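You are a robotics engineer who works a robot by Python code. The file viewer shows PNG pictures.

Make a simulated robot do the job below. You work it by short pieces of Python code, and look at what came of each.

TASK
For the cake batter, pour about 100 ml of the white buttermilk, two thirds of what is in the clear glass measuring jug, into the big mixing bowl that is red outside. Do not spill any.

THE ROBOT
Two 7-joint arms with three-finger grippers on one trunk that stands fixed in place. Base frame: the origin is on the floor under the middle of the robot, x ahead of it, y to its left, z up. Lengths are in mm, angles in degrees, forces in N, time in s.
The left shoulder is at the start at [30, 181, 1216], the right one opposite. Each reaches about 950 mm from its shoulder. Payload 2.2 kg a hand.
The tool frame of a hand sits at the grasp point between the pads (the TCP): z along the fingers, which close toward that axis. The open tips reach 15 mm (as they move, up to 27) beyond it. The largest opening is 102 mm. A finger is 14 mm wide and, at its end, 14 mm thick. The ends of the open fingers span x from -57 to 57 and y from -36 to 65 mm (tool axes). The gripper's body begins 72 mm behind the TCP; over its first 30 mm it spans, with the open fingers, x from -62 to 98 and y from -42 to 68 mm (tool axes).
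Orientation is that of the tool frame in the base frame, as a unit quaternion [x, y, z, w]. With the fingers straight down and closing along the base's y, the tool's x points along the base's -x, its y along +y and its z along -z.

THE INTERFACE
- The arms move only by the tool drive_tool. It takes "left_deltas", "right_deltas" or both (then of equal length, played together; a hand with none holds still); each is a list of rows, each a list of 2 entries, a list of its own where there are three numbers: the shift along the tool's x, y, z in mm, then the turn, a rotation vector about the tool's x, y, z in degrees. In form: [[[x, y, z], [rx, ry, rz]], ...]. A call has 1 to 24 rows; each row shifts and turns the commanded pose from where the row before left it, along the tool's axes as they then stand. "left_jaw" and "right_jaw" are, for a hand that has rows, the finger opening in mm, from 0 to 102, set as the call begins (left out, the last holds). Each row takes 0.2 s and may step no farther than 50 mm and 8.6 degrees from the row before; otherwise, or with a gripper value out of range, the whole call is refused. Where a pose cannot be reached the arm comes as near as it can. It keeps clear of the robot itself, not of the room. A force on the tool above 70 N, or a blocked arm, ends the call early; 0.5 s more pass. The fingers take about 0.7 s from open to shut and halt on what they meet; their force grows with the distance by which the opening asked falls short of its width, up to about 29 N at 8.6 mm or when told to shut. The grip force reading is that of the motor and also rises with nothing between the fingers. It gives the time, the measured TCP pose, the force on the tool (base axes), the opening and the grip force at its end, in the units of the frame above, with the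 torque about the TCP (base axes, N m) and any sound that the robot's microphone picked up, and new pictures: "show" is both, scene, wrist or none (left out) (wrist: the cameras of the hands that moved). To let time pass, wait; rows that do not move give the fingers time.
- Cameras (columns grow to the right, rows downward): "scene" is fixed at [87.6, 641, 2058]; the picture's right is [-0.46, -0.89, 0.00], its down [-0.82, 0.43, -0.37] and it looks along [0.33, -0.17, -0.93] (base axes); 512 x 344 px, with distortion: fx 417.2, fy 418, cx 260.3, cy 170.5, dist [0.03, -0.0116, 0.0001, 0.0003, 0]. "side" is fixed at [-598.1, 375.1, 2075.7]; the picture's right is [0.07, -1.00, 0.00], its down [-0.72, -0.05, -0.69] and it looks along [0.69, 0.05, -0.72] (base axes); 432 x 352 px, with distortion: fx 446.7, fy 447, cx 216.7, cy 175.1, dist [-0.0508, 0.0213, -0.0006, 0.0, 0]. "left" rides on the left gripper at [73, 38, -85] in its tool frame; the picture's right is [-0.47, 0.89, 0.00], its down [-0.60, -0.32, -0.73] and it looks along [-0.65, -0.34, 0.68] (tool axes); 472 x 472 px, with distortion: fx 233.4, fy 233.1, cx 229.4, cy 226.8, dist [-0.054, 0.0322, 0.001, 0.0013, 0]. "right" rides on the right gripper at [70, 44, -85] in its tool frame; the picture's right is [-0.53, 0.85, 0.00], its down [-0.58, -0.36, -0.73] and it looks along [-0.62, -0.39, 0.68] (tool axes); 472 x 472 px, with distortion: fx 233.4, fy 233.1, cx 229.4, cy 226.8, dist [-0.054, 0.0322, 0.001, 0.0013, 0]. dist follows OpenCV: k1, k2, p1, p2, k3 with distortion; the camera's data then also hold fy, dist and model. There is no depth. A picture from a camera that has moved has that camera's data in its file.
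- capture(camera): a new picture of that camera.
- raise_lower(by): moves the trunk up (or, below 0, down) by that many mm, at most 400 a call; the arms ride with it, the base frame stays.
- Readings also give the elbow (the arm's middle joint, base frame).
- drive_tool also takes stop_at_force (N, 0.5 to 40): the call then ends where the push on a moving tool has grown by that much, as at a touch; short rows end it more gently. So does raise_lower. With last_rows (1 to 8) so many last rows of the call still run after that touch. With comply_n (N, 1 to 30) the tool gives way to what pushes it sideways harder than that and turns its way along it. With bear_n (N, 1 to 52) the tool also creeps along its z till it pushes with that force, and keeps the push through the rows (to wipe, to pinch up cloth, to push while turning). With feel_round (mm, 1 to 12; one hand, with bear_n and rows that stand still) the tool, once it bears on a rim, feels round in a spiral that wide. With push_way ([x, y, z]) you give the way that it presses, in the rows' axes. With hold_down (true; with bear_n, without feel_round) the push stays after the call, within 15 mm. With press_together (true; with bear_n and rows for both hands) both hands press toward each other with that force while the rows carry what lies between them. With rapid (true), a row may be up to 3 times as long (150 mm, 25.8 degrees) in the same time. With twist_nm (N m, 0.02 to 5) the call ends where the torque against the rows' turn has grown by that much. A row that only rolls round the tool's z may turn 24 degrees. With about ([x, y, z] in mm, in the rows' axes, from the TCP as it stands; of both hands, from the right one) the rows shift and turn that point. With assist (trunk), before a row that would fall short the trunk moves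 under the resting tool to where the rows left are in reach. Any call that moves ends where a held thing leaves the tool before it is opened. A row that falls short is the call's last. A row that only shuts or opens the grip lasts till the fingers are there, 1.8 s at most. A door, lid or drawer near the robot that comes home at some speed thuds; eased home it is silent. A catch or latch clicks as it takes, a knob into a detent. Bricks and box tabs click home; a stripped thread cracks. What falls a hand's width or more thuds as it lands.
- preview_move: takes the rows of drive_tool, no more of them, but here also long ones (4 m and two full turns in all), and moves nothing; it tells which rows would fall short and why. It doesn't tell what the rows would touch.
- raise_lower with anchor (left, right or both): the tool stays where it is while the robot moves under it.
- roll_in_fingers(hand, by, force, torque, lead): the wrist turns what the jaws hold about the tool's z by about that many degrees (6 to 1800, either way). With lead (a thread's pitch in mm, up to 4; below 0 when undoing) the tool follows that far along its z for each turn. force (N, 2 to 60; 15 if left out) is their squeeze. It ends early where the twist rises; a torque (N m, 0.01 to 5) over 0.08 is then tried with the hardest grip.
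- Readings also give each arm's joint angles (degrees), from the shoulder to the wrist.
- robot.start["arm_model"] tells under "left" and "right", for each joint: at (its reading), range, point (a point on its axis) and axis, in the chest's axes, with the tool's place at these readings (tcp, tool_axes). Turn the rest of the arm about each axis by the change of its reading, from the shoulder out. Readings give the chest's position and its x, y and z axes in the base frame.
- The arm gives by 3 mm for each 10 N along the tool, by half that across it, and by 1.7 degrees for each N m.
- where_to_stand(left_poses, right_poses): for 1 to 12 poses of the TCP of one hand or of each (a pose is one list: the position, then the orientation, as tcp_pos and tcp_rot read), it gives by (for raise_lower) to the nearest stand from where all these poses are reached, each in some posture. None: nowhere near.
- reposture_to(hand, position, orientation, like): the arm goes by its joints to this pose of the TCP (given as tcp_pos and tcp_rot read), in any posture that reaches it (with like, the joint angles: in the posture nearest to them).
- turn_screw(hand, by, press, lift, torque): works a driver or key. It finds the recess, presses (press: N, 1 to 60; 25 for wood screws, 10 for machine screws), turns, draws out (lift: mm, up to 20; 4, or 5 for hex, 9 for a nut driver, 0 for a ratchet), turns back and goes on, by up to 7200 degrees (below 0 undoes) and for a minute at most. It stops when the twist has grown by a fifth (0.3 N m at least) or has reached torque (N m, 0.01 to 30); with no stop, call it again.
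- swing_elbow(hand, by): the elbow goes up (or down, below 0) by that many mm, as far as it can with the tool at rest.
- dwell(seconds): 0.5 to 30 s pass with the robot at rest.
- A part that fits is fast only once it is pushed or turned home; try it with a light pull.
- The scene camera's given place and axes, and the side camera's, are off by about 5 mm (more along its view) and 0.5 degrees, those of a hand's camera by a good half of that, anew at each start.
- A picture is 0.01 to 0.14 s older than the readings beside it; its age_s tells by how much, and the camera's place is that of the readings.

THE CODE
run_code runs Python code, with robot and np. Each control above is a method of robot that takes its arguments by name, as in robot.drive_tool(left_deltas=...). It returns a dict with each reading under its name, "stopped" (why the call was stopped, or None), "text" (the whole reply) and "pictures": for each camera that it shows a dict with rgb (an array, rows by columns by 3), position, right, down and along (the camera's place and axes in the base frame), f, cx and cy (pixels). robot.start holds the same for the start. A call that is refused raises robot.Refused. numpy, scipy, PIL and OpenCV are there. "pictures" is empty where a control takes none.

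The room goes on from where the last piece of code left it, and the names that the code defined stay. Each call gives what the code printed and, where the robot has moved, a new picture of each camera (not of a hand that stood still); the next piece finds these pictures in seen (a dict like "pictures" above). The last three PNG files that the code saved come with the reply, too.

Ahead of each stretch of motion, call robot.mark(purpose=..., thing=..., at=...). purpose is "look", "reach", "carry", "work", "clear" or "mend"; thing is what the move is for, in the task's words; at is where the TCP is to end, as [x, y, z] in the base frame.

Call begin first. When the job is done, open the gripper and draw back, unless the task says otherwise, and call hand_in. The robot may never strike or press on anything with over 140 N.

Request:
begin()

```text
The code runs in /workdir/runs/start0.
time: 0.0
left_tcp_pos: [346.6, 527.8, 1357.8]
left_tcp_rot: [0.0, 1.0, -0.001, -0.002]
left_wrist_force: [0.7, -1.6, 0.1]
left_ft_torque: [-0.01, 0.04, -0.03]
left_opening: 100.1
left_grasp_force: 0.0
left_joint angles: [31.9, 2.1, -5.4, 84.0, -16.9, 88.3, -33.1]
left_elbow: [59.3, 328.6, 1561.0]
right_tcp_pos: [493.9, 32.8, 1288.9]
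right_tcp_rot: [0.0, 1.0, 0.0, -0.001]
right_wrist_force: [0.5, -0.5, -0.2]
right_ft_torque: [0.0, 0.0, -0.03]
right_opening: 99.7
right_grasp_force: 0.2
right_joint angles: [-33.4, 24.7, 9.9, 76.6, -16.9, 80.5, 37.9]
right_elbow: [207.9, -172.6, 1539.4]
trunk travel left (down, up): [-300.0, 240.0]
chest position: [3.0, 2.6, 1214.0]
chest axes: [[1.0, 0.0, -0.0024], [0.0, 1.0, -0.0016], [0.0024, 0.0016, 1.0]]
at 0 s; pictures: scene, right, left, side
```

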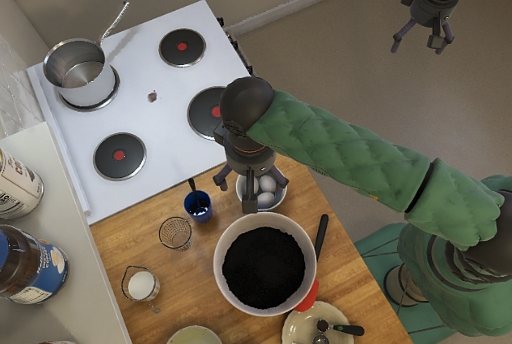

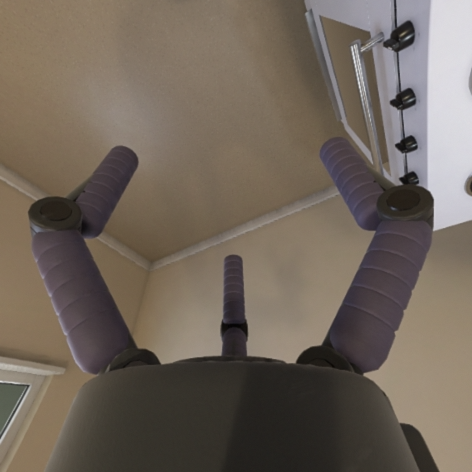

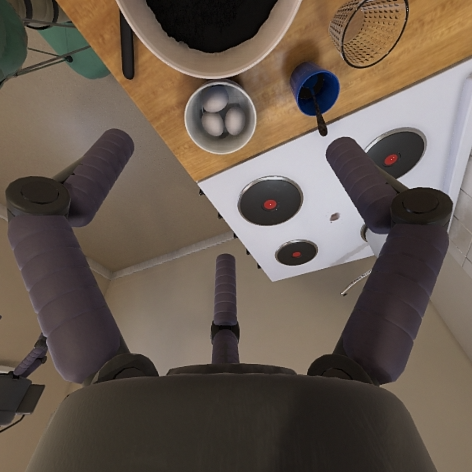

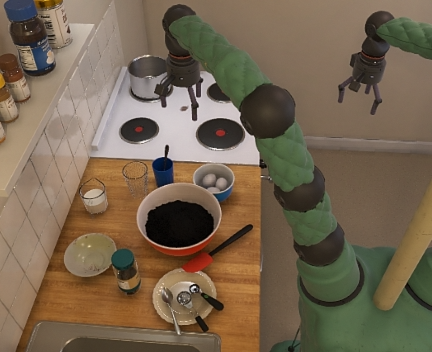

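```python
from PIL import Image
import cv2
S=robot.start
print(S.keys())
for k,p in S['pictures'].items():
    print(k,{a:(b if a!='rgb' else b.shape) for a,b in p.items()})
print(S['arm_model'])
def up(p,name,box=None,s=3):
    im=Image.fromarray(np.asarray(p['rgb']).astype(np.uint8))
    if box: im=im.crop(box)
    im=im.resize((im.width*s,im.height*s),Image.BICUBIC); im.save(name)
up(S['pictures']['scene'],'a.png'); up(S['pictures']['side'],'b.png'); up(S['pictures']['left'],'c.png',s=2)
```

```text
dict_keys(['stopped', 'text', 'time', 'left_tcp_pos', 'left_tcp_rot', 'left_wrist_force', 'left_ft_torque', 'left_opening', 'left_grasp_force', 'left_joint angles', 'left_elbow', 'right_tcp_pos', 'right_tcp_rot', 'right_wrist_force', 'right_ft_torque', 'right_opening', 'right_grasp_force', 'right_joint angles', 'right_elbow', 'trunk travel left (down, up)', 'chest position', 'chest axes', 'pictures', 'arm_model'])
scene {'position': array([  87.6,  641. , 2058. ]), 'right': array([-0.4625, -0.8866,  0.    ]), 'down': array([-0.8227,  0.4291, -0.3729]), 'along': array([ 0.3306, -0.1725, -0.9279]), 'f': 417.2, 'cx': 260.3, 'cy': 170.5, 'fy': 418.0, 'dist': array([ 0.03  , -0.0116,  0.0001,  0.0003,  0.    ]), 'model': 'radial', 'age_s': 0.025, 'rgb': (344, 512, 3)}
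right {'position': array([ 423.9,   78.9, 1374.3]), 'right': array([ 0.534 ,  0.8454, -0.0014]), 'down': array([ 0.5774, -0.3636,  0.7311]), 'along': array([ 0.6175, -0.3913, -0.6823]), 'f': 233.4, 'cx': 229.4, 'cy': 226.8, 'fy': 233.1, 'dist': array([-0.054 ,  0.0322,  0.001 ,  0.0013,  0.    ]), 'model': 'radial', 'age_s': 0.04, 'rgb': (472, 472, 3)}
left {'position': array([ 274.3,  566.3, 1443.1]), 'right': array([ 0.4662,  0.8846, -0.0013]), 'down': array([ 0.6051, -0.3178,  0.73  ]), 'along': array([ 0.6453, -0.3411, -0.6835]), 'f': 233.4, 'cx': 229.4, 'cy': 226.8, 'fy': 233.1, 'dist': array([-0.054 ,  0.0322,  0.001 ,  0.0013,  0.    ]), 'model': 'radial', 'age_s': 0.044, 'rgb': (472, 472, 3)}
side {'position': array([-598.1,  375.1, 2075.7]), 'right': array([ 0.0705, -0.9975,  0.    ]), 'down': array([-0.7195, -0.0508, -0.6926]), 'along': array([ 0.6909,  0.0488, -0.7213]), 'f': 446.7, 'cx': 216.7, 'cy': 175.1, 'fy': 447.0, 'dist': array([-0.0508,  0.0213, -0.0006,  0.    ,  0.    ]), 'model': 'radial', 'age_s': 0.012, 'rgb': (352, 432, 3)}
{'left': {'at': [31.9, 2.13, -5.43, 84.04, -16.92, 88.34, -33.05], 'range': [[-129.0, 129.0], [-84.0, 118.0], [-26.0, 95.0], [2.0, 147.0], [-164.0, 164.0], [-115.0, 115.0], [-172.0, 172.0]], 'point': [[27.5, 122.1, -155.7], [27.1, 179.3, 1.7], [32.6, 246.6, 176.3], [55.3, 324.7, 349.2], [142.7, 394.7, 382.8], [339.6, 522.8, 377.0], [339.8, 523.0, 307.0]], 'axis': [[-0.0022, 0.3414, 0.9399], [-0.5277, 0.798, -0.2911], [-0.5277, 0.798, -0.2911], [-0.5277, 0.798, -0.2911], [-0.838, -0.5452, 0.0247], [-0.5454, 0.8382, -0.0002], [-0.0037, -0.0022, 1.0]], 'slides': [False, False, False, False, False, False, False], 'tcp': [340.4, 523.3, 148.5], 'tool_axes': [[-1.0, 0.0, -0.0037], [0.0, 1.0, 0.0022], [0.0037, 0.0022, -1.0]]}, 'right':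 {'at': [-33.41, 24.71, 9.88, 76.6, -16.87, 80.5, 37.94], 'range': [[-129.0, 129.0], [-84.0, 118.0], [-26.0, 95.0], [2.0, 147.0], [-164.0, 164.0], [-115.0, 115.0], [-172.0, 172.0]], 'point': [[27.5, -125.5, -156.1], [27.1, -183.2, 1.1], [92.0, -201.3, 175.8], [206.5, -175.8, 326.5], [304.0, -113.8, 344.7], [487.0, 28.7, 306.9], [487.3, 28.9, 236.9]], 'axis': [[0.0022, 0.3444, -0.9388], [-0.5514, 0.7836, 0.2862], [-0.5514, 0.7836, 0.2862], [-0.5514, 0.7836, 0.2862], [0.7786, 0.6065, -0.1608], [-0.6146, 0.7889, -0.0003], [0.0035, 0.0024, -1.0]], 'slides': [False, False, False, False, False, False, False], 'tcp': [487.8, 29.3, 78.4], 'tool_axes': [[-1.0, 0.0003, -0.0035], [0.0003, 1.0, 0.0024], [0.0035, 0.0024, -1.0]]}}
at 0 s; pictures: a.png, b.png, c.png
```

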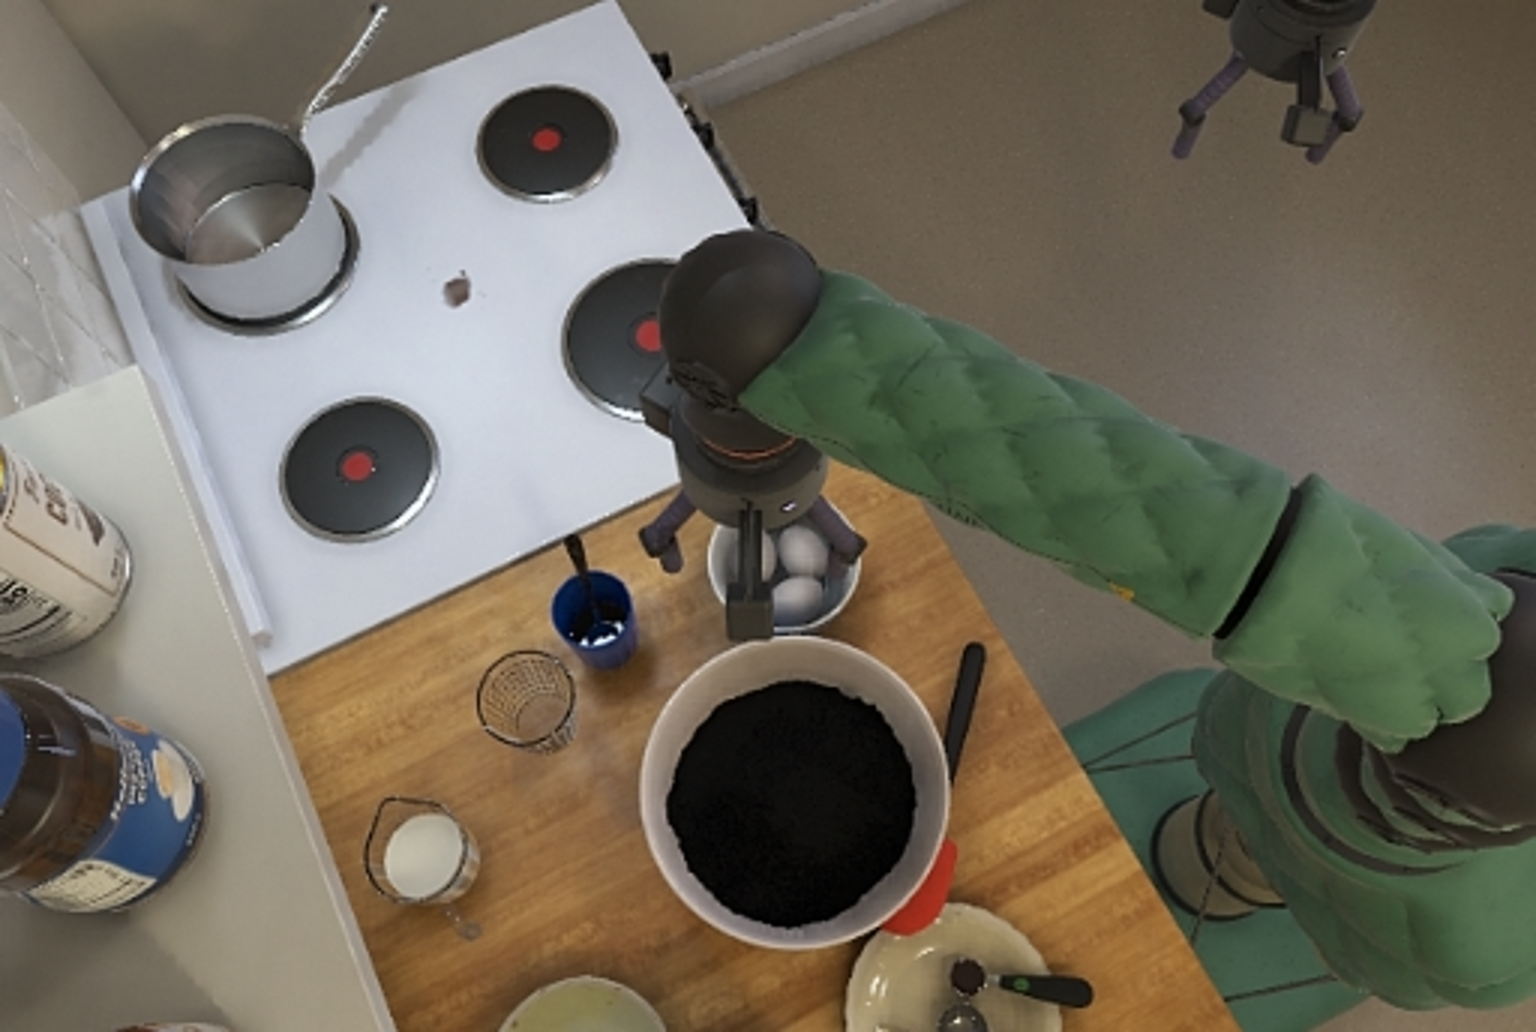

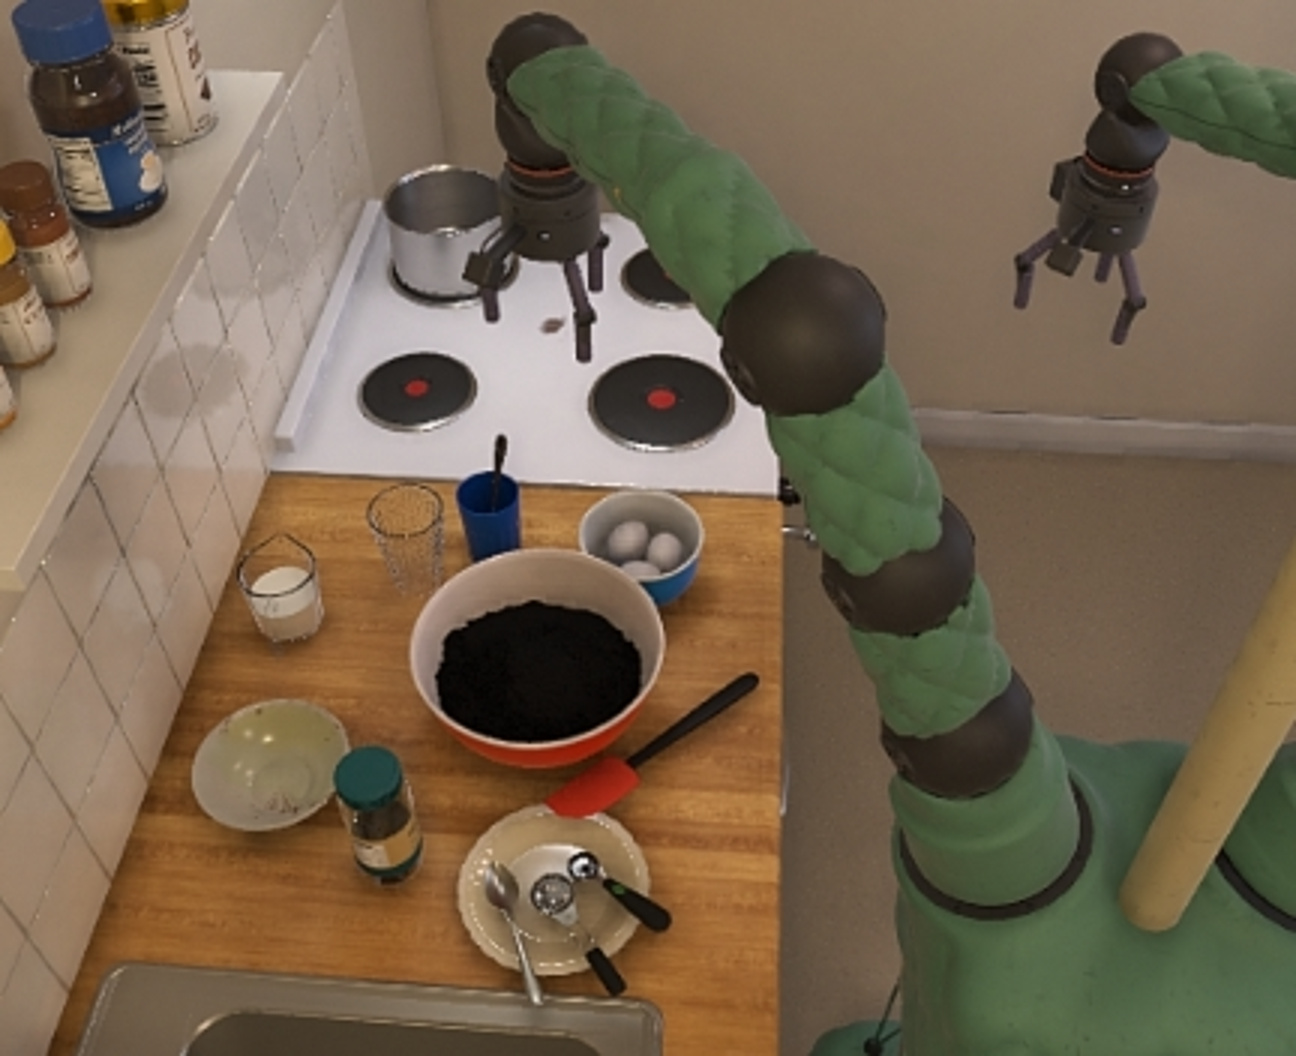

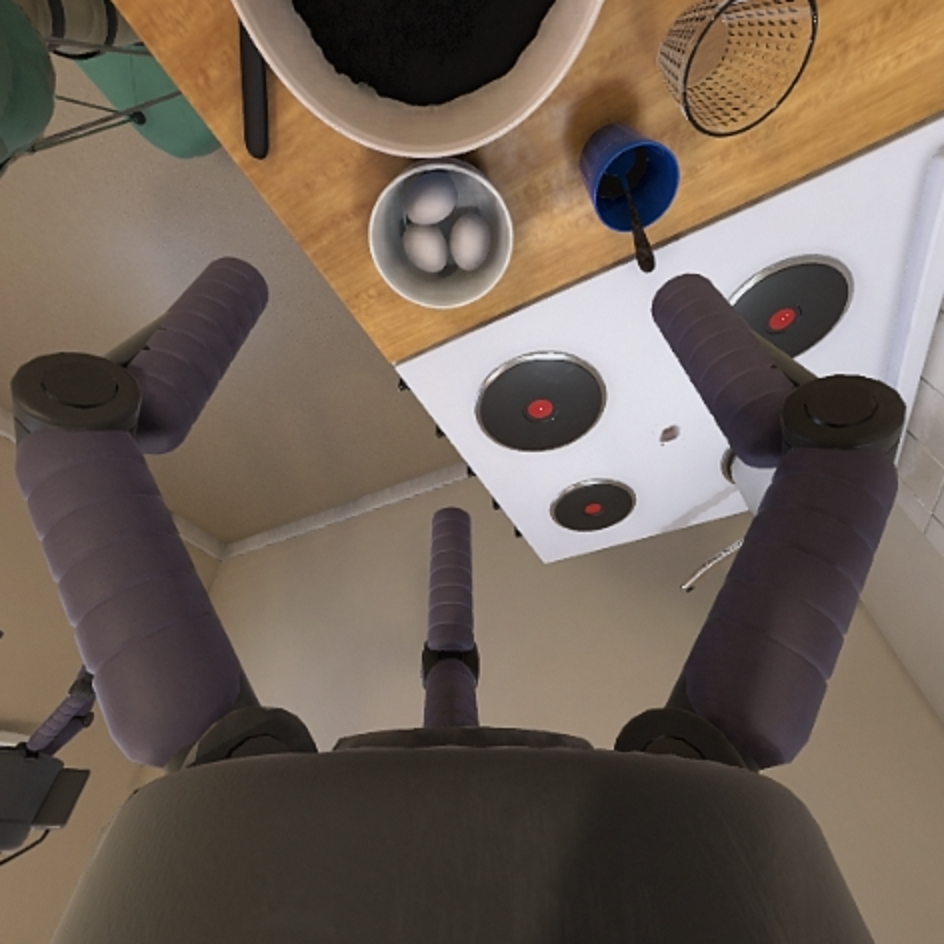

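```python
from scipy.spatial.transform import Rotation as Rot
from scipy.optimize import least_squares
def KD(p): return np.array([[p['f'],0,p['cx']],[0,p['fy'],p['cy']],[0,0,1.]]), np.array(p['dist'],float)
def CR(p): return np.array([p['right'],p['down'],p['along']])
def ray(p,u,v):
    K,D=KD(p); n=cv2.undistortPoints(np.array([[[u,v]]],float),K,D)[0,0]
    d=CR(p).T@np.array([n[0],n[1],1]); return np.array(p['position'],float),d/np.linalg.norm(d)
def proj(p,X):
    X=np.atleast_2d(np.array(X,float)); K,D=KD(p); Y=(X-p['position'])@CR(p).T
    return cv2.projectPoints(Y,np.zeros(3),np.zeros(3),K,D)[0][:,0]
def onz(p,u,v,z):
    o,d=ray(p,u,v); return o+d*(z-o[2])/d[2]
def tri(*obs):
    A=np.zeros((3,3));b=np.zeros(3);rs=[]
    for p,u,v in obs:
        o,d=ray(p,u,v);M=np.eye(3)-np.outer(d,d);A+=M;b+=M@o;rs.append((o,M))
    X=np.linalg.solve(A,b); return X.round(1),[round(float(np.linalg.norm(M@(X-o))),1) for o,M in rs]
def avg(cam,n=8):
    ps=[robot.capture(camera=cam)['pictures'][cam] for i in range(n)]
    p=dict(ps[0]); p['rgb']=np.mean([q['rgb'].astype(float) for q in ps],0); return p
sc=avg('scene');sd=avg('side');lf=S['pictures']['left']
up(sc,'a.png',(105,250,185,330),12); up(sd,'b.png',(65,160,135,230),14)
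f=lambda u,s:(u+.5)/s-.5
print('plate1',tri((sc,f(357,3),f(467,3)),(sd,f(417,3),f(388,3)),(lf,f(782,2),f(319,2))))
print('plate2',tri((sd,f(661,3),f(399,3)),(lf,f(540,2),f(409,2))))
print('stain',tri((sc,f(457,3),f(291,3)),(sd,f(552,3),f(325,3)),(lf,f(669,2),f(434,2))))
print('spat',tri((sc,f(975,3),f(646,3)),(sd,f(756,3),f(679,3)),(lf,f(258,2),f(157,2))))
print('corner',tri((sc,f(268,3),f(679,3)),(sd,f(272,3),f(474,3))))
```

```text
plate1 (array([722.1, 777.6, 935.9]), [1.0, 1.5, 0.6])
plate2 (array([735.5, 457.1, 923.5]), [1.4, 1.4])
stain (array([860. , 616.5, 939.8]), [0.5, 2.6, 2.1])
spat (array([293.3, 326.3, 912.3]), [3.3, 2.7, 1.0])
corner (array([565.3, 929.4, 920.7]), [1.6, 1.6])
at 0 s; pictures: a.png, b.png
```

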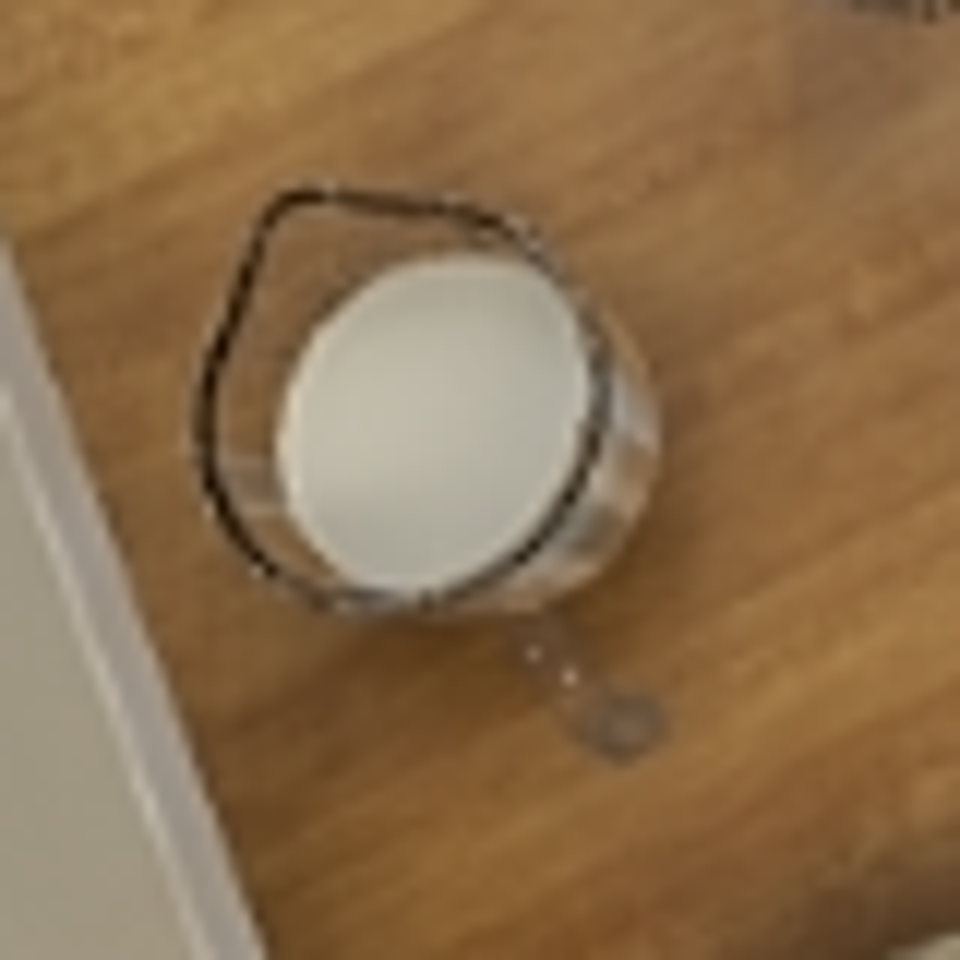

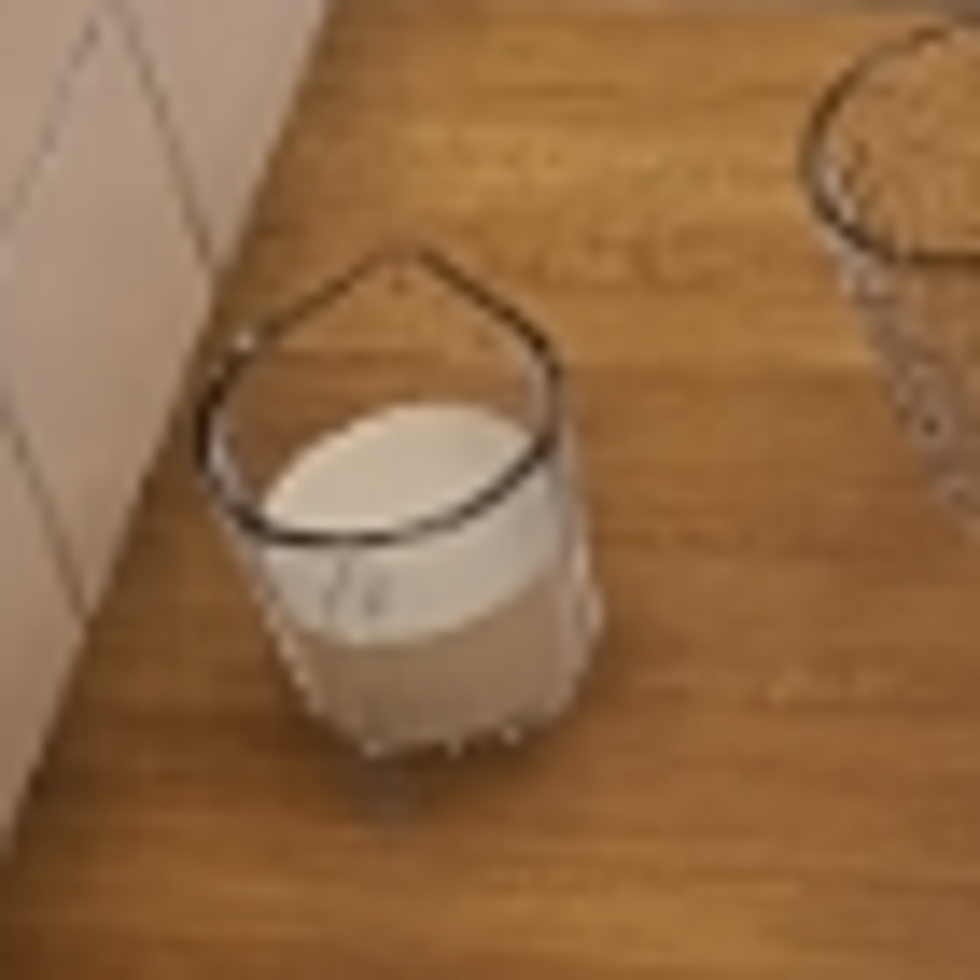

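```python
def P(pts,s,o=(0,0)): return [(f(u,s)+o[0],f(v,s)+o[1]) for u,v in pts]
def fitc(obs,x0):
    def res(x):
        r=[]
        for p,pts in obs:
            for u,v in pts:
                X=onz(p,u,v,x[2]); r.append(np.hypot(*(X[:2]-x[:2]))-x[3])
        return r
    s=least_squares(res,x0); return s.x.round(1),np.round(s.fun,1)
A=lambda pts:P(pts,12,(105,250)); B=lambda pts:P(pts,14,(65,160))
print('rim',fitc([(sc,A([(205,430),(222,510),(270,573),(340,600),(420,602),(500,572),(570,500),(600,400),(580,305),(520,238)])),(sd,B([(205,430),(225,495),(270,533),(350,541),(440,525),(520,470),(553,400),(225,370)]))],[350,830,1000,40]))
print('milk',fitc([(sc,A([(279,450),(300,530),(400,590),(588,380),(550,285),(470,255),(370,290),(310,360)])),(sd,B([(265,510),(340,432),(440,402),(520,428),(560,540),(480,612),(370,643),(300,625)]))],[350,830,960,35]))
print('spout',tri((sc,*A([(283,198)])[0]),(sd,*B([(408,250)])[0])))
print('handle end',tri((sc,*A([(625,725)])[0]),(sd,*B([(385,790)])[0])))
print('bowl',fitc([(sc,P([(641,790),(680,685),(795,636),(900,680),(950,790),(905,903),(795,947),(690,905)],3)),(sd,P([(411,655),(450,580),(545,548),(630,577),(665,640),(625,718),(535,750),(450,725)],3)),(lf,P([(233,5),(300,100),(425,158),(540,105),(603,5)],2))],[300,550,1020,130]))
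print('glass',fitc([(sc,P([(477,700),(527,651),(576,695),(525,746)],3)),(sd,P([(368,513),(407,484),(443,508),(402,537)],3)),(lf,P([(683,95),(725,135),(785,95),(817,20)],2))],[450,730,1020,40]))
print('blue',fitc([(sc,P([(552,610),(593,571),(634,610),(593,649)],3)),(sd,P([(457,492),(488,471),(519,492),(488,514)],3)),(lf,P([(593,190),(640,141),(679,180),(628,232)],2))],[450,630,1020,40]))
print('spoon tip',tri((sc,f(572,3),f(537,3)),(sd,f(501,3),f(436,3)),(lf,f(648,2),f(270,2))))
print('small bowl',fitc([(sc,P([(505,1025),(540,988),(585,976),(635,992),(663,1025)],3)),(sd,P([(192,775),(230,715),(285,700),(335,717),(350,750),(260,831),(210,812)],3))],[150,800,960,80]))
for z in (1020,1040,1060): print('jar top',onz(sd,f(368,3),f(772,3),z))
print('jar base',onz(sd,f(388,3),f(858,3),912))
print('ledge corner',tri((sc,f(137,3),f(366,3)),(sd,f(282,3),f(72,3))))
for z in (905,915,925):
  print('wall base',onz(sd,f(272,3),f(474,3),z),onz(sd,f(50,3),f(1050,3),z), 'edge',onz(sd,f(781,3),f(500,3),z),onz(sd,f(778,3),f(1050,3),z),onz(sc,f(920,3),f(500,3),z),onz(sc,f(1235,3),f(1025,3),z))
```

```text
rim (array([ 338.4,  847.9, 1003. ,   39.9]), array([-0.3, -0.4, -0.3, -1.4, -0.9,  0.1,  0.7,  0.4, -0.2, -0.6,  0.3,
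        0.2,  1.3, -0.5,  0.2,  0.1, -0.1,  1.3]))
milk (array([339.4, 849.3, 963.2,  35.3]), array([-0.7, -0.6, -2.2, -4.6, -0.2,  0.4, -1. , -2.1,  0.1,  0.8,  2.8,
        1.1,  1.8,  0. ,  2.1,  2.2]))
spout (array([ 388.5,  854.2, 1004.6]), [0.1, 0.1])
handle end (array([268.7, 839.6, 950.9]), [0.7, 0.7])
bowl (array([ 240.6,  549.9, 1022.2,  127.2]), array([-1.8, -1. , -2.6, -2.7,  0.4,  0.8, -0.9, -1.2, -1.4,  0.8,  3.2,
        1.5,  2.2,  1.8,  2. , -0.5, -1.5, -2.2, -0.4,  1. ,  2.5]))
glass (array([ 403.3,  715.3, 1036.3,   40.4]), array([ 0.2, -0.7,  0.6, -0.2, -0.9, -0.2,  1.4,  0.4, -2. ,  0.5,  0.4,
        0.5]))
blue (array([ 454.9,  634.7, 1018. ,   35.1]), array([ 0. , -1. ,  0.9,  1.4, -1.9, -0.7,  1.4, -0.6, -1.7, -0.4,  1.9,
        0.8]))
spoon tip (array([ 508.9,  624.3, 1055.2]), [0.8, 1.0, 1.4])
small bowl (array([121.9, 804.2, 958.1,  77.1]), array([-1.5,  1. ,  0.5, -0.3, -1.1,  0.6,  1.2, -1. ,  0.4,  0.5,  1.3,
       -1.6]))
jar top [  77.96963333  687.35291979 1020.        ]
jar top [  65.16164559  681.43735817 1040.        ]
jar top [  52.35365784  675.52179656 1060.        ]
jar base [ 50.51287959 678.57823408 912.        ]
ledge corner (array([ 514.5,  790.8, 1487.9]), [0.7, 0.7])
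wall base [580.69435214 938.51127897 905.        ] [-159.86767703  943.08959578  905.        ] edge [579.44211036 297.45208722 905.        ] [-110.27111659  296.84330382  905.        ] [446.64332813 298.46623951 905.        ] [-92.93066084 302.43001162 905.        ]
wall base [570.62521101 933.69867729 915.        ] [-163.61101284  938.23788658  915.        ] edge [569.38366575 298.11534778 915.        ] [-114.43810116  297.51176454  915.        ] [443.52933569 301.43704402 915.        ] [-91.36491356 305.36643824 915.        ]
wall base [560.55606988 928.88607561 925.        ] [-167.35434865  933.38617738  925.        ] edge [559.32522115 298.77860833 925.        ] [-118.60508573  298.18022526  925.        ] [440.41534325 304.40784854 925.        ] [-89.79916629 308.30286485 925.        ]
at 0 s; pictures: none, as the robot has not moved
```

```python
R0=Rot.from_quat([0,1,0,0])
J=np.array([338.4,847.9,1003.])
sh=np.array([30,181,1216.]); u=(J-sh);u[2]=0;u/=np.linalg.norm(u)
def lean(a,yaw=0,u=u): # tips lean away from the shoulder
    ax=np.cross(u,[0,0,1.]); return Rot.from_rotvec(ax*np.radians(a))*Rot.from_euler('z',yaw,degrees=True)*R0
print(lean(10).apply([0,0,1]))
def rows_from(p,R,poses):
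    rows=[]
    for q,Q in poses:
        rows.append([R.inv().apply(np.array(q)-p).tolist(),np.degrees((R.inv()*Q).as_rotvec()).tolist()]);p=np.array(q,float);R=Q
    return rows
cp=np.array(S['left_tcp_pos']);cR=Rot.from_quat(S['left_tcp_rot'])
for a in (0,3,5,8,12):
    Q=lean(a)
    r=robot.preview_move(left_deltas=rows_from(cp,cR,[([340,700,1130],lean(a/2)),([338,848,1060],Q),([338,848,985],Q)]))
    print(a,r['text'])
    print(robot.where_to_stand(left_poses=[[338,848,985]+Q.as_quat().tolist()])['text'])
print('cocoa',fitc([(sc,P([(667,805),(715,708),(800,681),(875,710),(916,800),(880,880),(790,928),(705,890)],3)),(sd,P([(440,645),(485,613),(540,601),(600,615),(640,660)],3)),(lf,P([(295,5),(335,68),(420,106),(505,72),(555,5)],2))],[240,550,980,110]))
for z in (1488,): print('shelf',onz(sc,f(137,3),f(366,3),z),onz(sc,f(378,3),f(1028,3),z),onz(sd,f(282,3),f(72,3),z),onz(sd,f(15,3),f(570,3),z))
up(sd,'a.png',(0,0,130,210),6); up(sd,'b.png',(320,0,432,125),8); up(sc,'c.png',(195,65,305,225),6)
```

```text
[ 0.07288557  0.1576115  -0.98480775]
0 left hand would fall short: row 2, 3 (row 2: the arm is stretched; short by 13.0 mm and 0.0 degrees; no clear posture reaches the last pose from here; it does with the tool turned by [30.0, 0.0, 0.0] degrees about the base axes; with assist the robot looks for a place from which the rows are in reach)
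by: None
3 every row is in reach
by: None
5 every row is in reach
by: None
8 every row is in reach
by: None
12 every row is in reach
by: 0.0
cocoa (array([238.4, 553.7, 969.5, 105.4]), array([ 0.6, -2.9, -2.8,  1.1,  1.9, -5.1, -0.1, -1.4,  6.3, -0.9, -2.7,
       -0.5,  4.4, -0.7,  2.4, -0.2, -1.1,  1.8]))
shelf [ 514.62783748  790.10824642 1488.        ] [ 163.09116908  792.35015694 1488.        ] [ 513.89039006  791.33619772 1488.        ] [ -98.00457155  790.23973116 1488.        ]
at 0 s; pictures: scene, side, a.png, b.png, c.png
```

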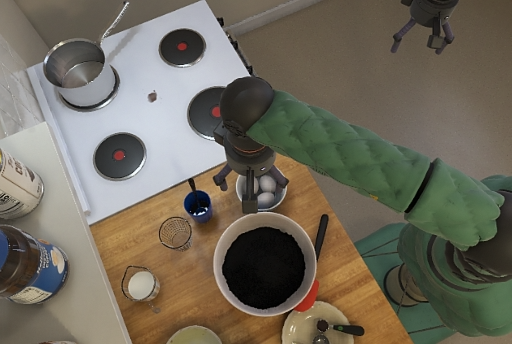

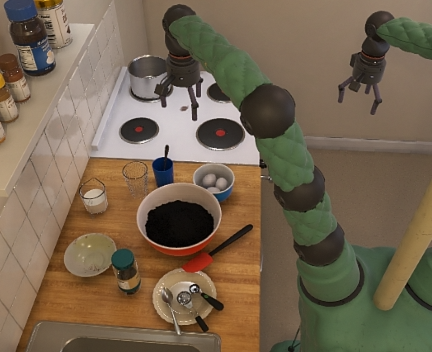

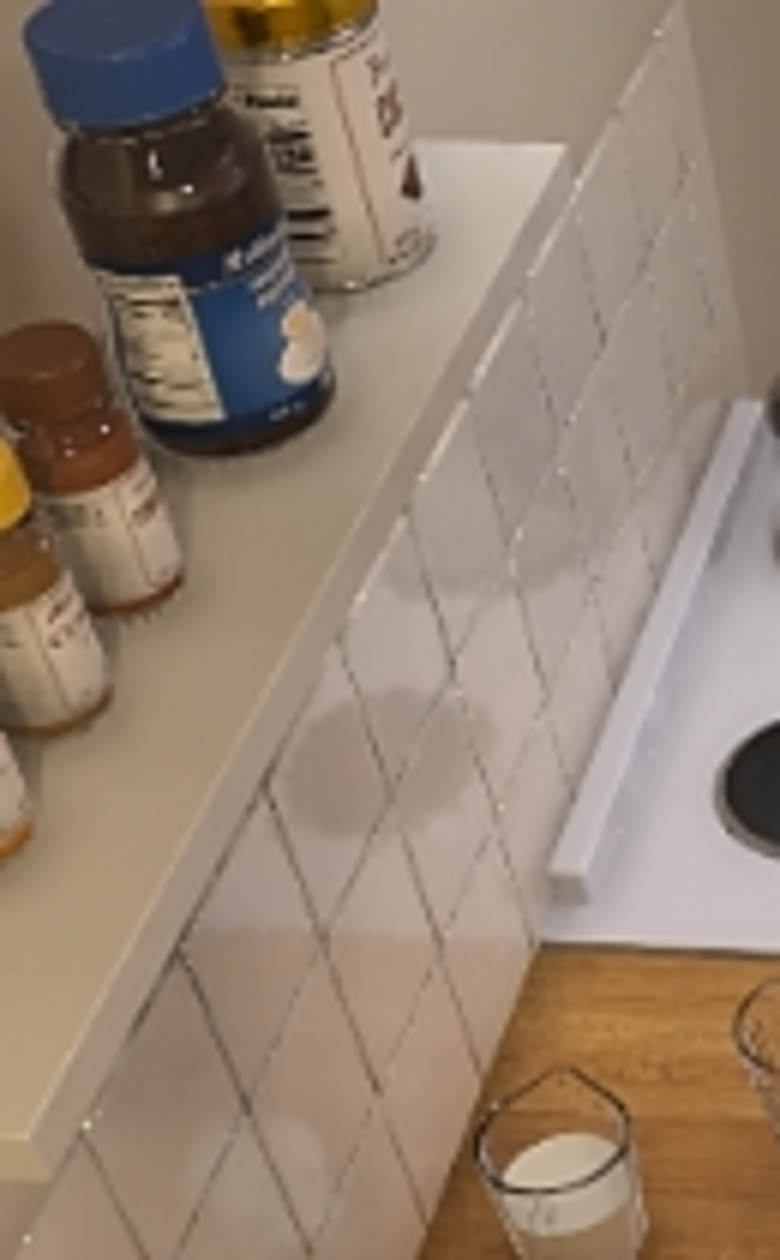

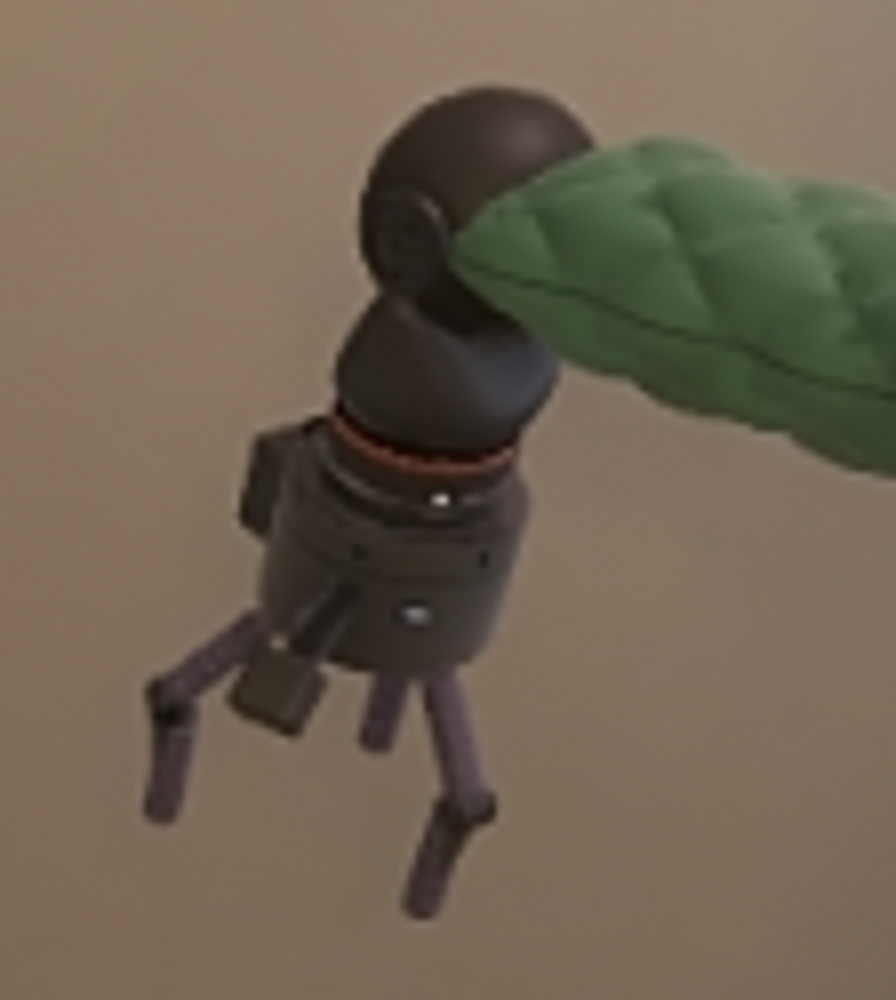

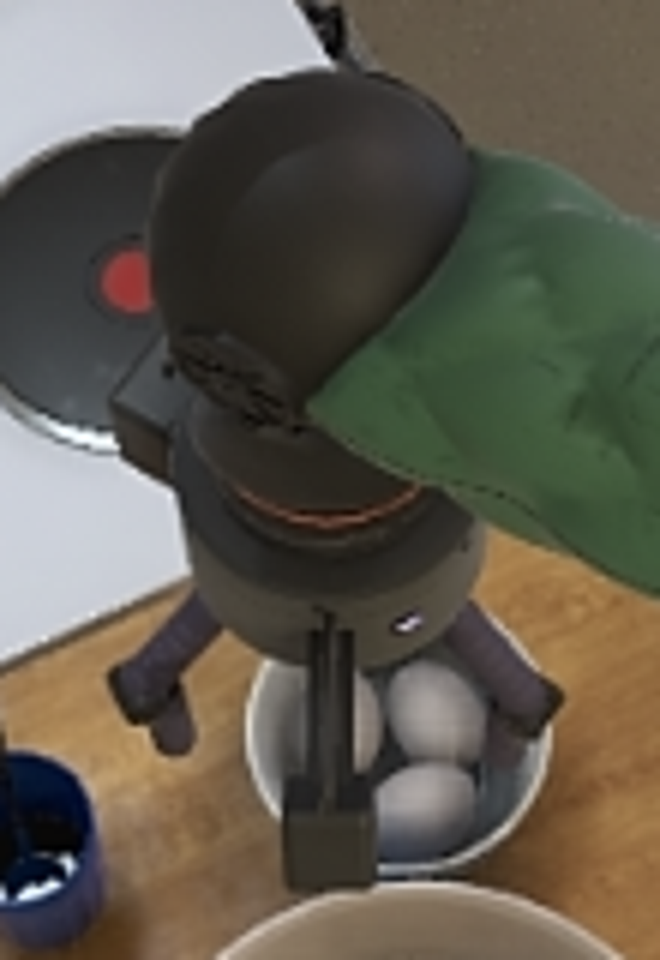

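```python
def ray_tool(p,u,v,tp,tR):
    o,d=ray(p,u,v); return tR.inv().apply(o-tp),tR.inv().apply(d)
for name,(uu,vv) in dict(tip=(684,300),knuckle=(835,415),base=(745,750)).items():
    o,d=ray_tool(lf,f(uu,2),f(vv,2),cp,cR); X=o-d*o[0]/d[0]; print(name,X.round(1))
n=np.array([np.sin(np.radians(30)),np.cos(np.radians(30)),0])
for name,(uu,vv) in dict(tip=(237,285),knuckle=(82,395),base=(180,745)).items():
    o,d=ray_tool(lf,f(uu,2),f(vv,2),cp,cR); X=o-d*(o@n)/(d@n); print(name,X.round(1),np.hypot(*X[:2]).round(1))
# preview of the pour
Qg=lean(6); Tg=np.array([338,848,985.]); lip=np.array([388.5,854.2,1003.]); sp0=7
def jugpose(lipw,az,tilt):
    d=np.array([np.cos(np.radians(az)),np.sin(np.radians(az)),0])
    W=Rot.from_rotvec(np.cross([0,0,1.],d)*np.radians(tilt))*Rot.from_euler('z',az-sp0,degrees=True)
    return np.array(lipw)+W.apply(Tg-lip),W*Qg
for az in (7,-20,-45,-70,-90):
    L=[240,550,1075]
    poses=[([340,700,1130],lean(3)),([338,848,1060],Qg),(Tg,Qg),(Tg+[-20,-40,130],Qg),jugpose([240,550,1130],az,0)]+[jugpose(L,az,t) for t in (30,45,55,65,72)]
    print(az,robot.preview_move(left_deltas=rows_from(cp,cR,poses))['text'], poses[-2][0].round(), (poses[-2][0]-228*poses[-2][1].apply([0,0,1])).round())
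```

```text
tip [ 0.  59.8 14.8]
knuckle [  0.   69.  -29.9]
base [  0.   38.6 -73.8]
tip [ 51.8 -29.9  14.8] 59.8
knuckle [ 59.8 -34.5 -30.1] 69.0
base [ 33.2 -19.1 -73.6] 38.3
7 every row is in reach [ 202.  545. 1114.] [ 404.  550. 1221.]
-20 every row is in reach [ 204.  563. 1114.] [ 386.  475. 1221.]
-45 every row is in reach [ 213.  577. 1114.] [ 341.  421. 1221.]
-70 every row is in reach [ 227.  586. 1114.] [ 277.  390. 1221.]
-90 every row is in reach [ 240.  588. 1114.] [ 220.  388. 1221.]
at 0 s; pictures: scene, side
```

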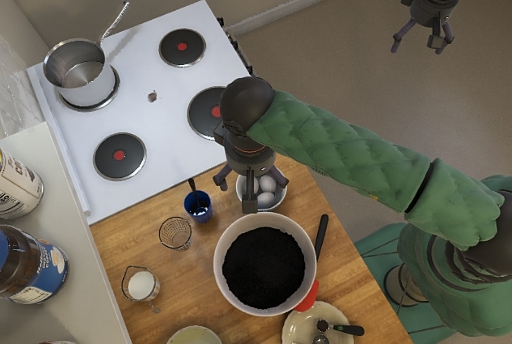

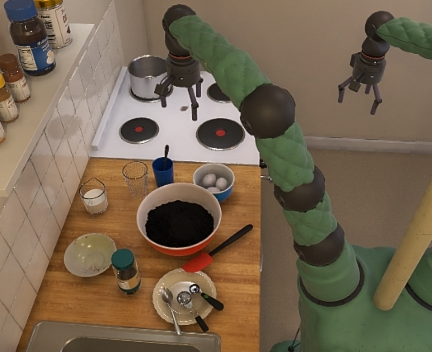

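```python
from scipy.spatial.transform import Slerp
from math import comb
def bez(Pts,s):
    n=len(Pts)-1; return sum(comb(n,i)*s**i*(1-s)**(n-i)*np.array(p,float) for i,p in enumerate(Pts))
ss=lambda t:3*t*t-2*t**3
def check(poses):
    rows=rows_from(cp,cR,poses)
    print('max step',max(np.linalg.norm(r[0]) for r in rows).round(1),max(np.linalg.norm(r[1]) for r in rows).round(1),robot.preview_move(left_deltas=rows)['text'])
    return rows
def go(poses,**kw):
    global cp,cR,last
    rows=rows_from(cp,cR,poses)
    r=robot.drive_tool(left_deltas=rows,**kw); last=r
    mp=np.array(r['left_tcp_pos']);mR=Rot.from_quat(r['left_tcp_rot'])
    if r['stopped']: cp,cR=mp,mR
    else: cp,cR=np.array(poses[-1][0],float),poses[-1][1]
    print('\n'.join(l for l in r['text'].split('\n') if not l.startswith('right')))
    print('err',(mp-poses[-1][0]).round(1),np.degrees((mR*poses[-1][1].inv()).as_rotvec()).round(2))
    return r
Qg=lean(6,72)
Tg=np.array([338,847,980.])
H=Tg-Qg.apply([0,0,1])*75
sl=Slerp([0,1],Rot.concatenate([cR,Qg]))
N=16
poses=[(bez([cp,[345,600,1170],[333,790,1130],H],ss(i/N)),sl(ss(i/N))) for i in range(1,N+1)]
for p,Q in poses:
    w=p-228*Q.apply([0,0,1]); print(p.round(),w.round(),round(np.hypot(max(790-w[1],0),max(1460-w[2],0))))
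rows=check(poses)
if 'every row' in robot.preview_move(left_deltas=rows)['text']:
    robot.mark(purpose='reach',thing='clear glass measuring jug',at=Tg.tolist())
    r=go(poses,left_jaw=102)
```

```text
[ 347.  530. 1352.] [ 347.  531. 1580.] 259
[ 346.  538. 1334.] [ 346.  538. 1562.] 252
[ 346.  551. 1309.] [ 345.  550. 1537.] 240
[ 345.  569. 1280.] [ 343.  567. 1508.] 223
[ 344.  594. 1249.] [ 340.  591. 1477.] 199
[ 343.  624. 1218.] [ 337.  619. 1446.] 172
[ 341.  657. 1190.] [ 334.  650. 1417.] 146
[ 339.  692. 1164.] [ 331.  683. 1392.] 127
[ 338.  727. 1141.] [ 329.  716. 1369.] 118
[ 336.  759. 1121.] [ 327.  745. 1349.] 120
[ 335.  786. 1104.] [ 325.  770. 1331.] 131
[ 335.  807. 1088.] [ 325.  790. 1315.] 145
[ 335.  823. 1075.] [ 324.  803. 1302.] 158
[ 335.  833. 1064.] [ 324.  812. 1291.] 169
[ 335.  838. 1057.] [ 325.  817. 1284.] 176
[ 335.  840. 1055.] [ 325.  818. 1281.] 179
max step 44.0 6.7 every row is in reach
time: 4.7
left_tcp_pos: [335.2, 838.6, 1058.2]
left_tcp_rot: [-0.587, 0.808, 0.025, 0.047]
left_wrist_force: [0.1, -0.6, -0.2]
left_ft_torque: [-0.01, 0.0, 0.0]
left_opening: 100.1
left_grasp_force: 0.0
left_joint angles: [62.8, 47.7, -3.8, 44.0, -9.5, 68.1, 10.3]
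left_elbow: [162.9, 511.5, 1343.1]
left joints allow a turn about the tool's z of: [180.0, -160.0]
trunk travel left (down, up): [-300.0, 240.0]
chest position: [3.0, 2.9, 1213.9]
chest axes: [[1.0, 0.0, -0.0025], [0.0, 1.0, -0.0026], [0.0025, 0.0026, 1.0]]
err [ 0.5 -1.3  3.6] [ 0.04 -0.16 -0.01]
at 5 s; pictures: scene, left, side
```

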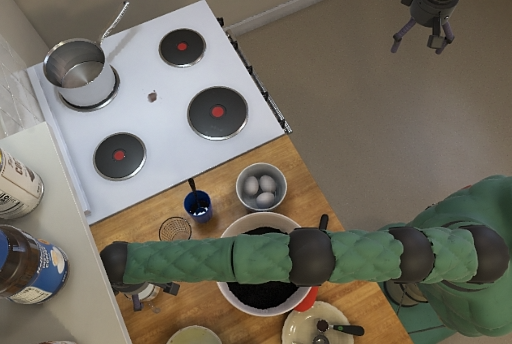

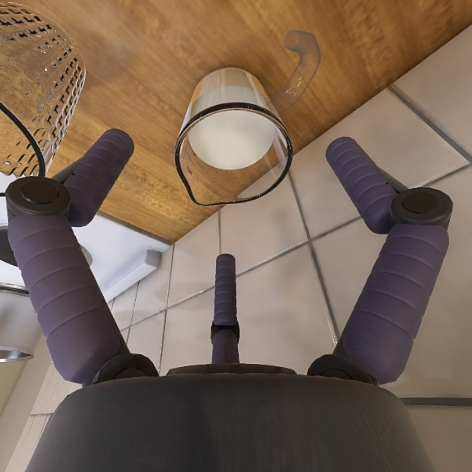

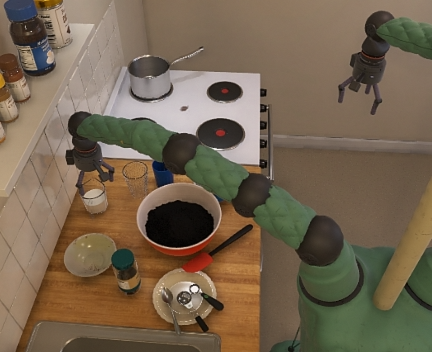

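```python
h1=avg('left',6); sc1=avg('scene',4); sd1=avg('side',4)
print({a:b for a,b in h1.items() if a!='rgb'})
up(h1,'a.png',(160,20,340,220),6); up(sd1,'b.png',(55,125,135,225),11); up(sc1,'c.png',(95,235,195,325),10)
r1=last
```

```text
{'position': array([ 274.8,  773.3, 1134.3]), 'right': array([-0.6996,  0.7137,  0.0352]), 'down': array([0.451 , 0.4028, 0.7964]), 'along': array([ 0.5543,  0.5731, -0.6037]), 'f': 233.4, 'cx': 229.4, 'cy': 226.8, 'fy': 233.1, 'dist': array([-0.054 ,  0.0322,  0.001 ,  0.0013,  0.    ]), 'model': 'radial', 'age_s': 0.036}
at 5 s; pictures: a.png, b.png, c.png
```

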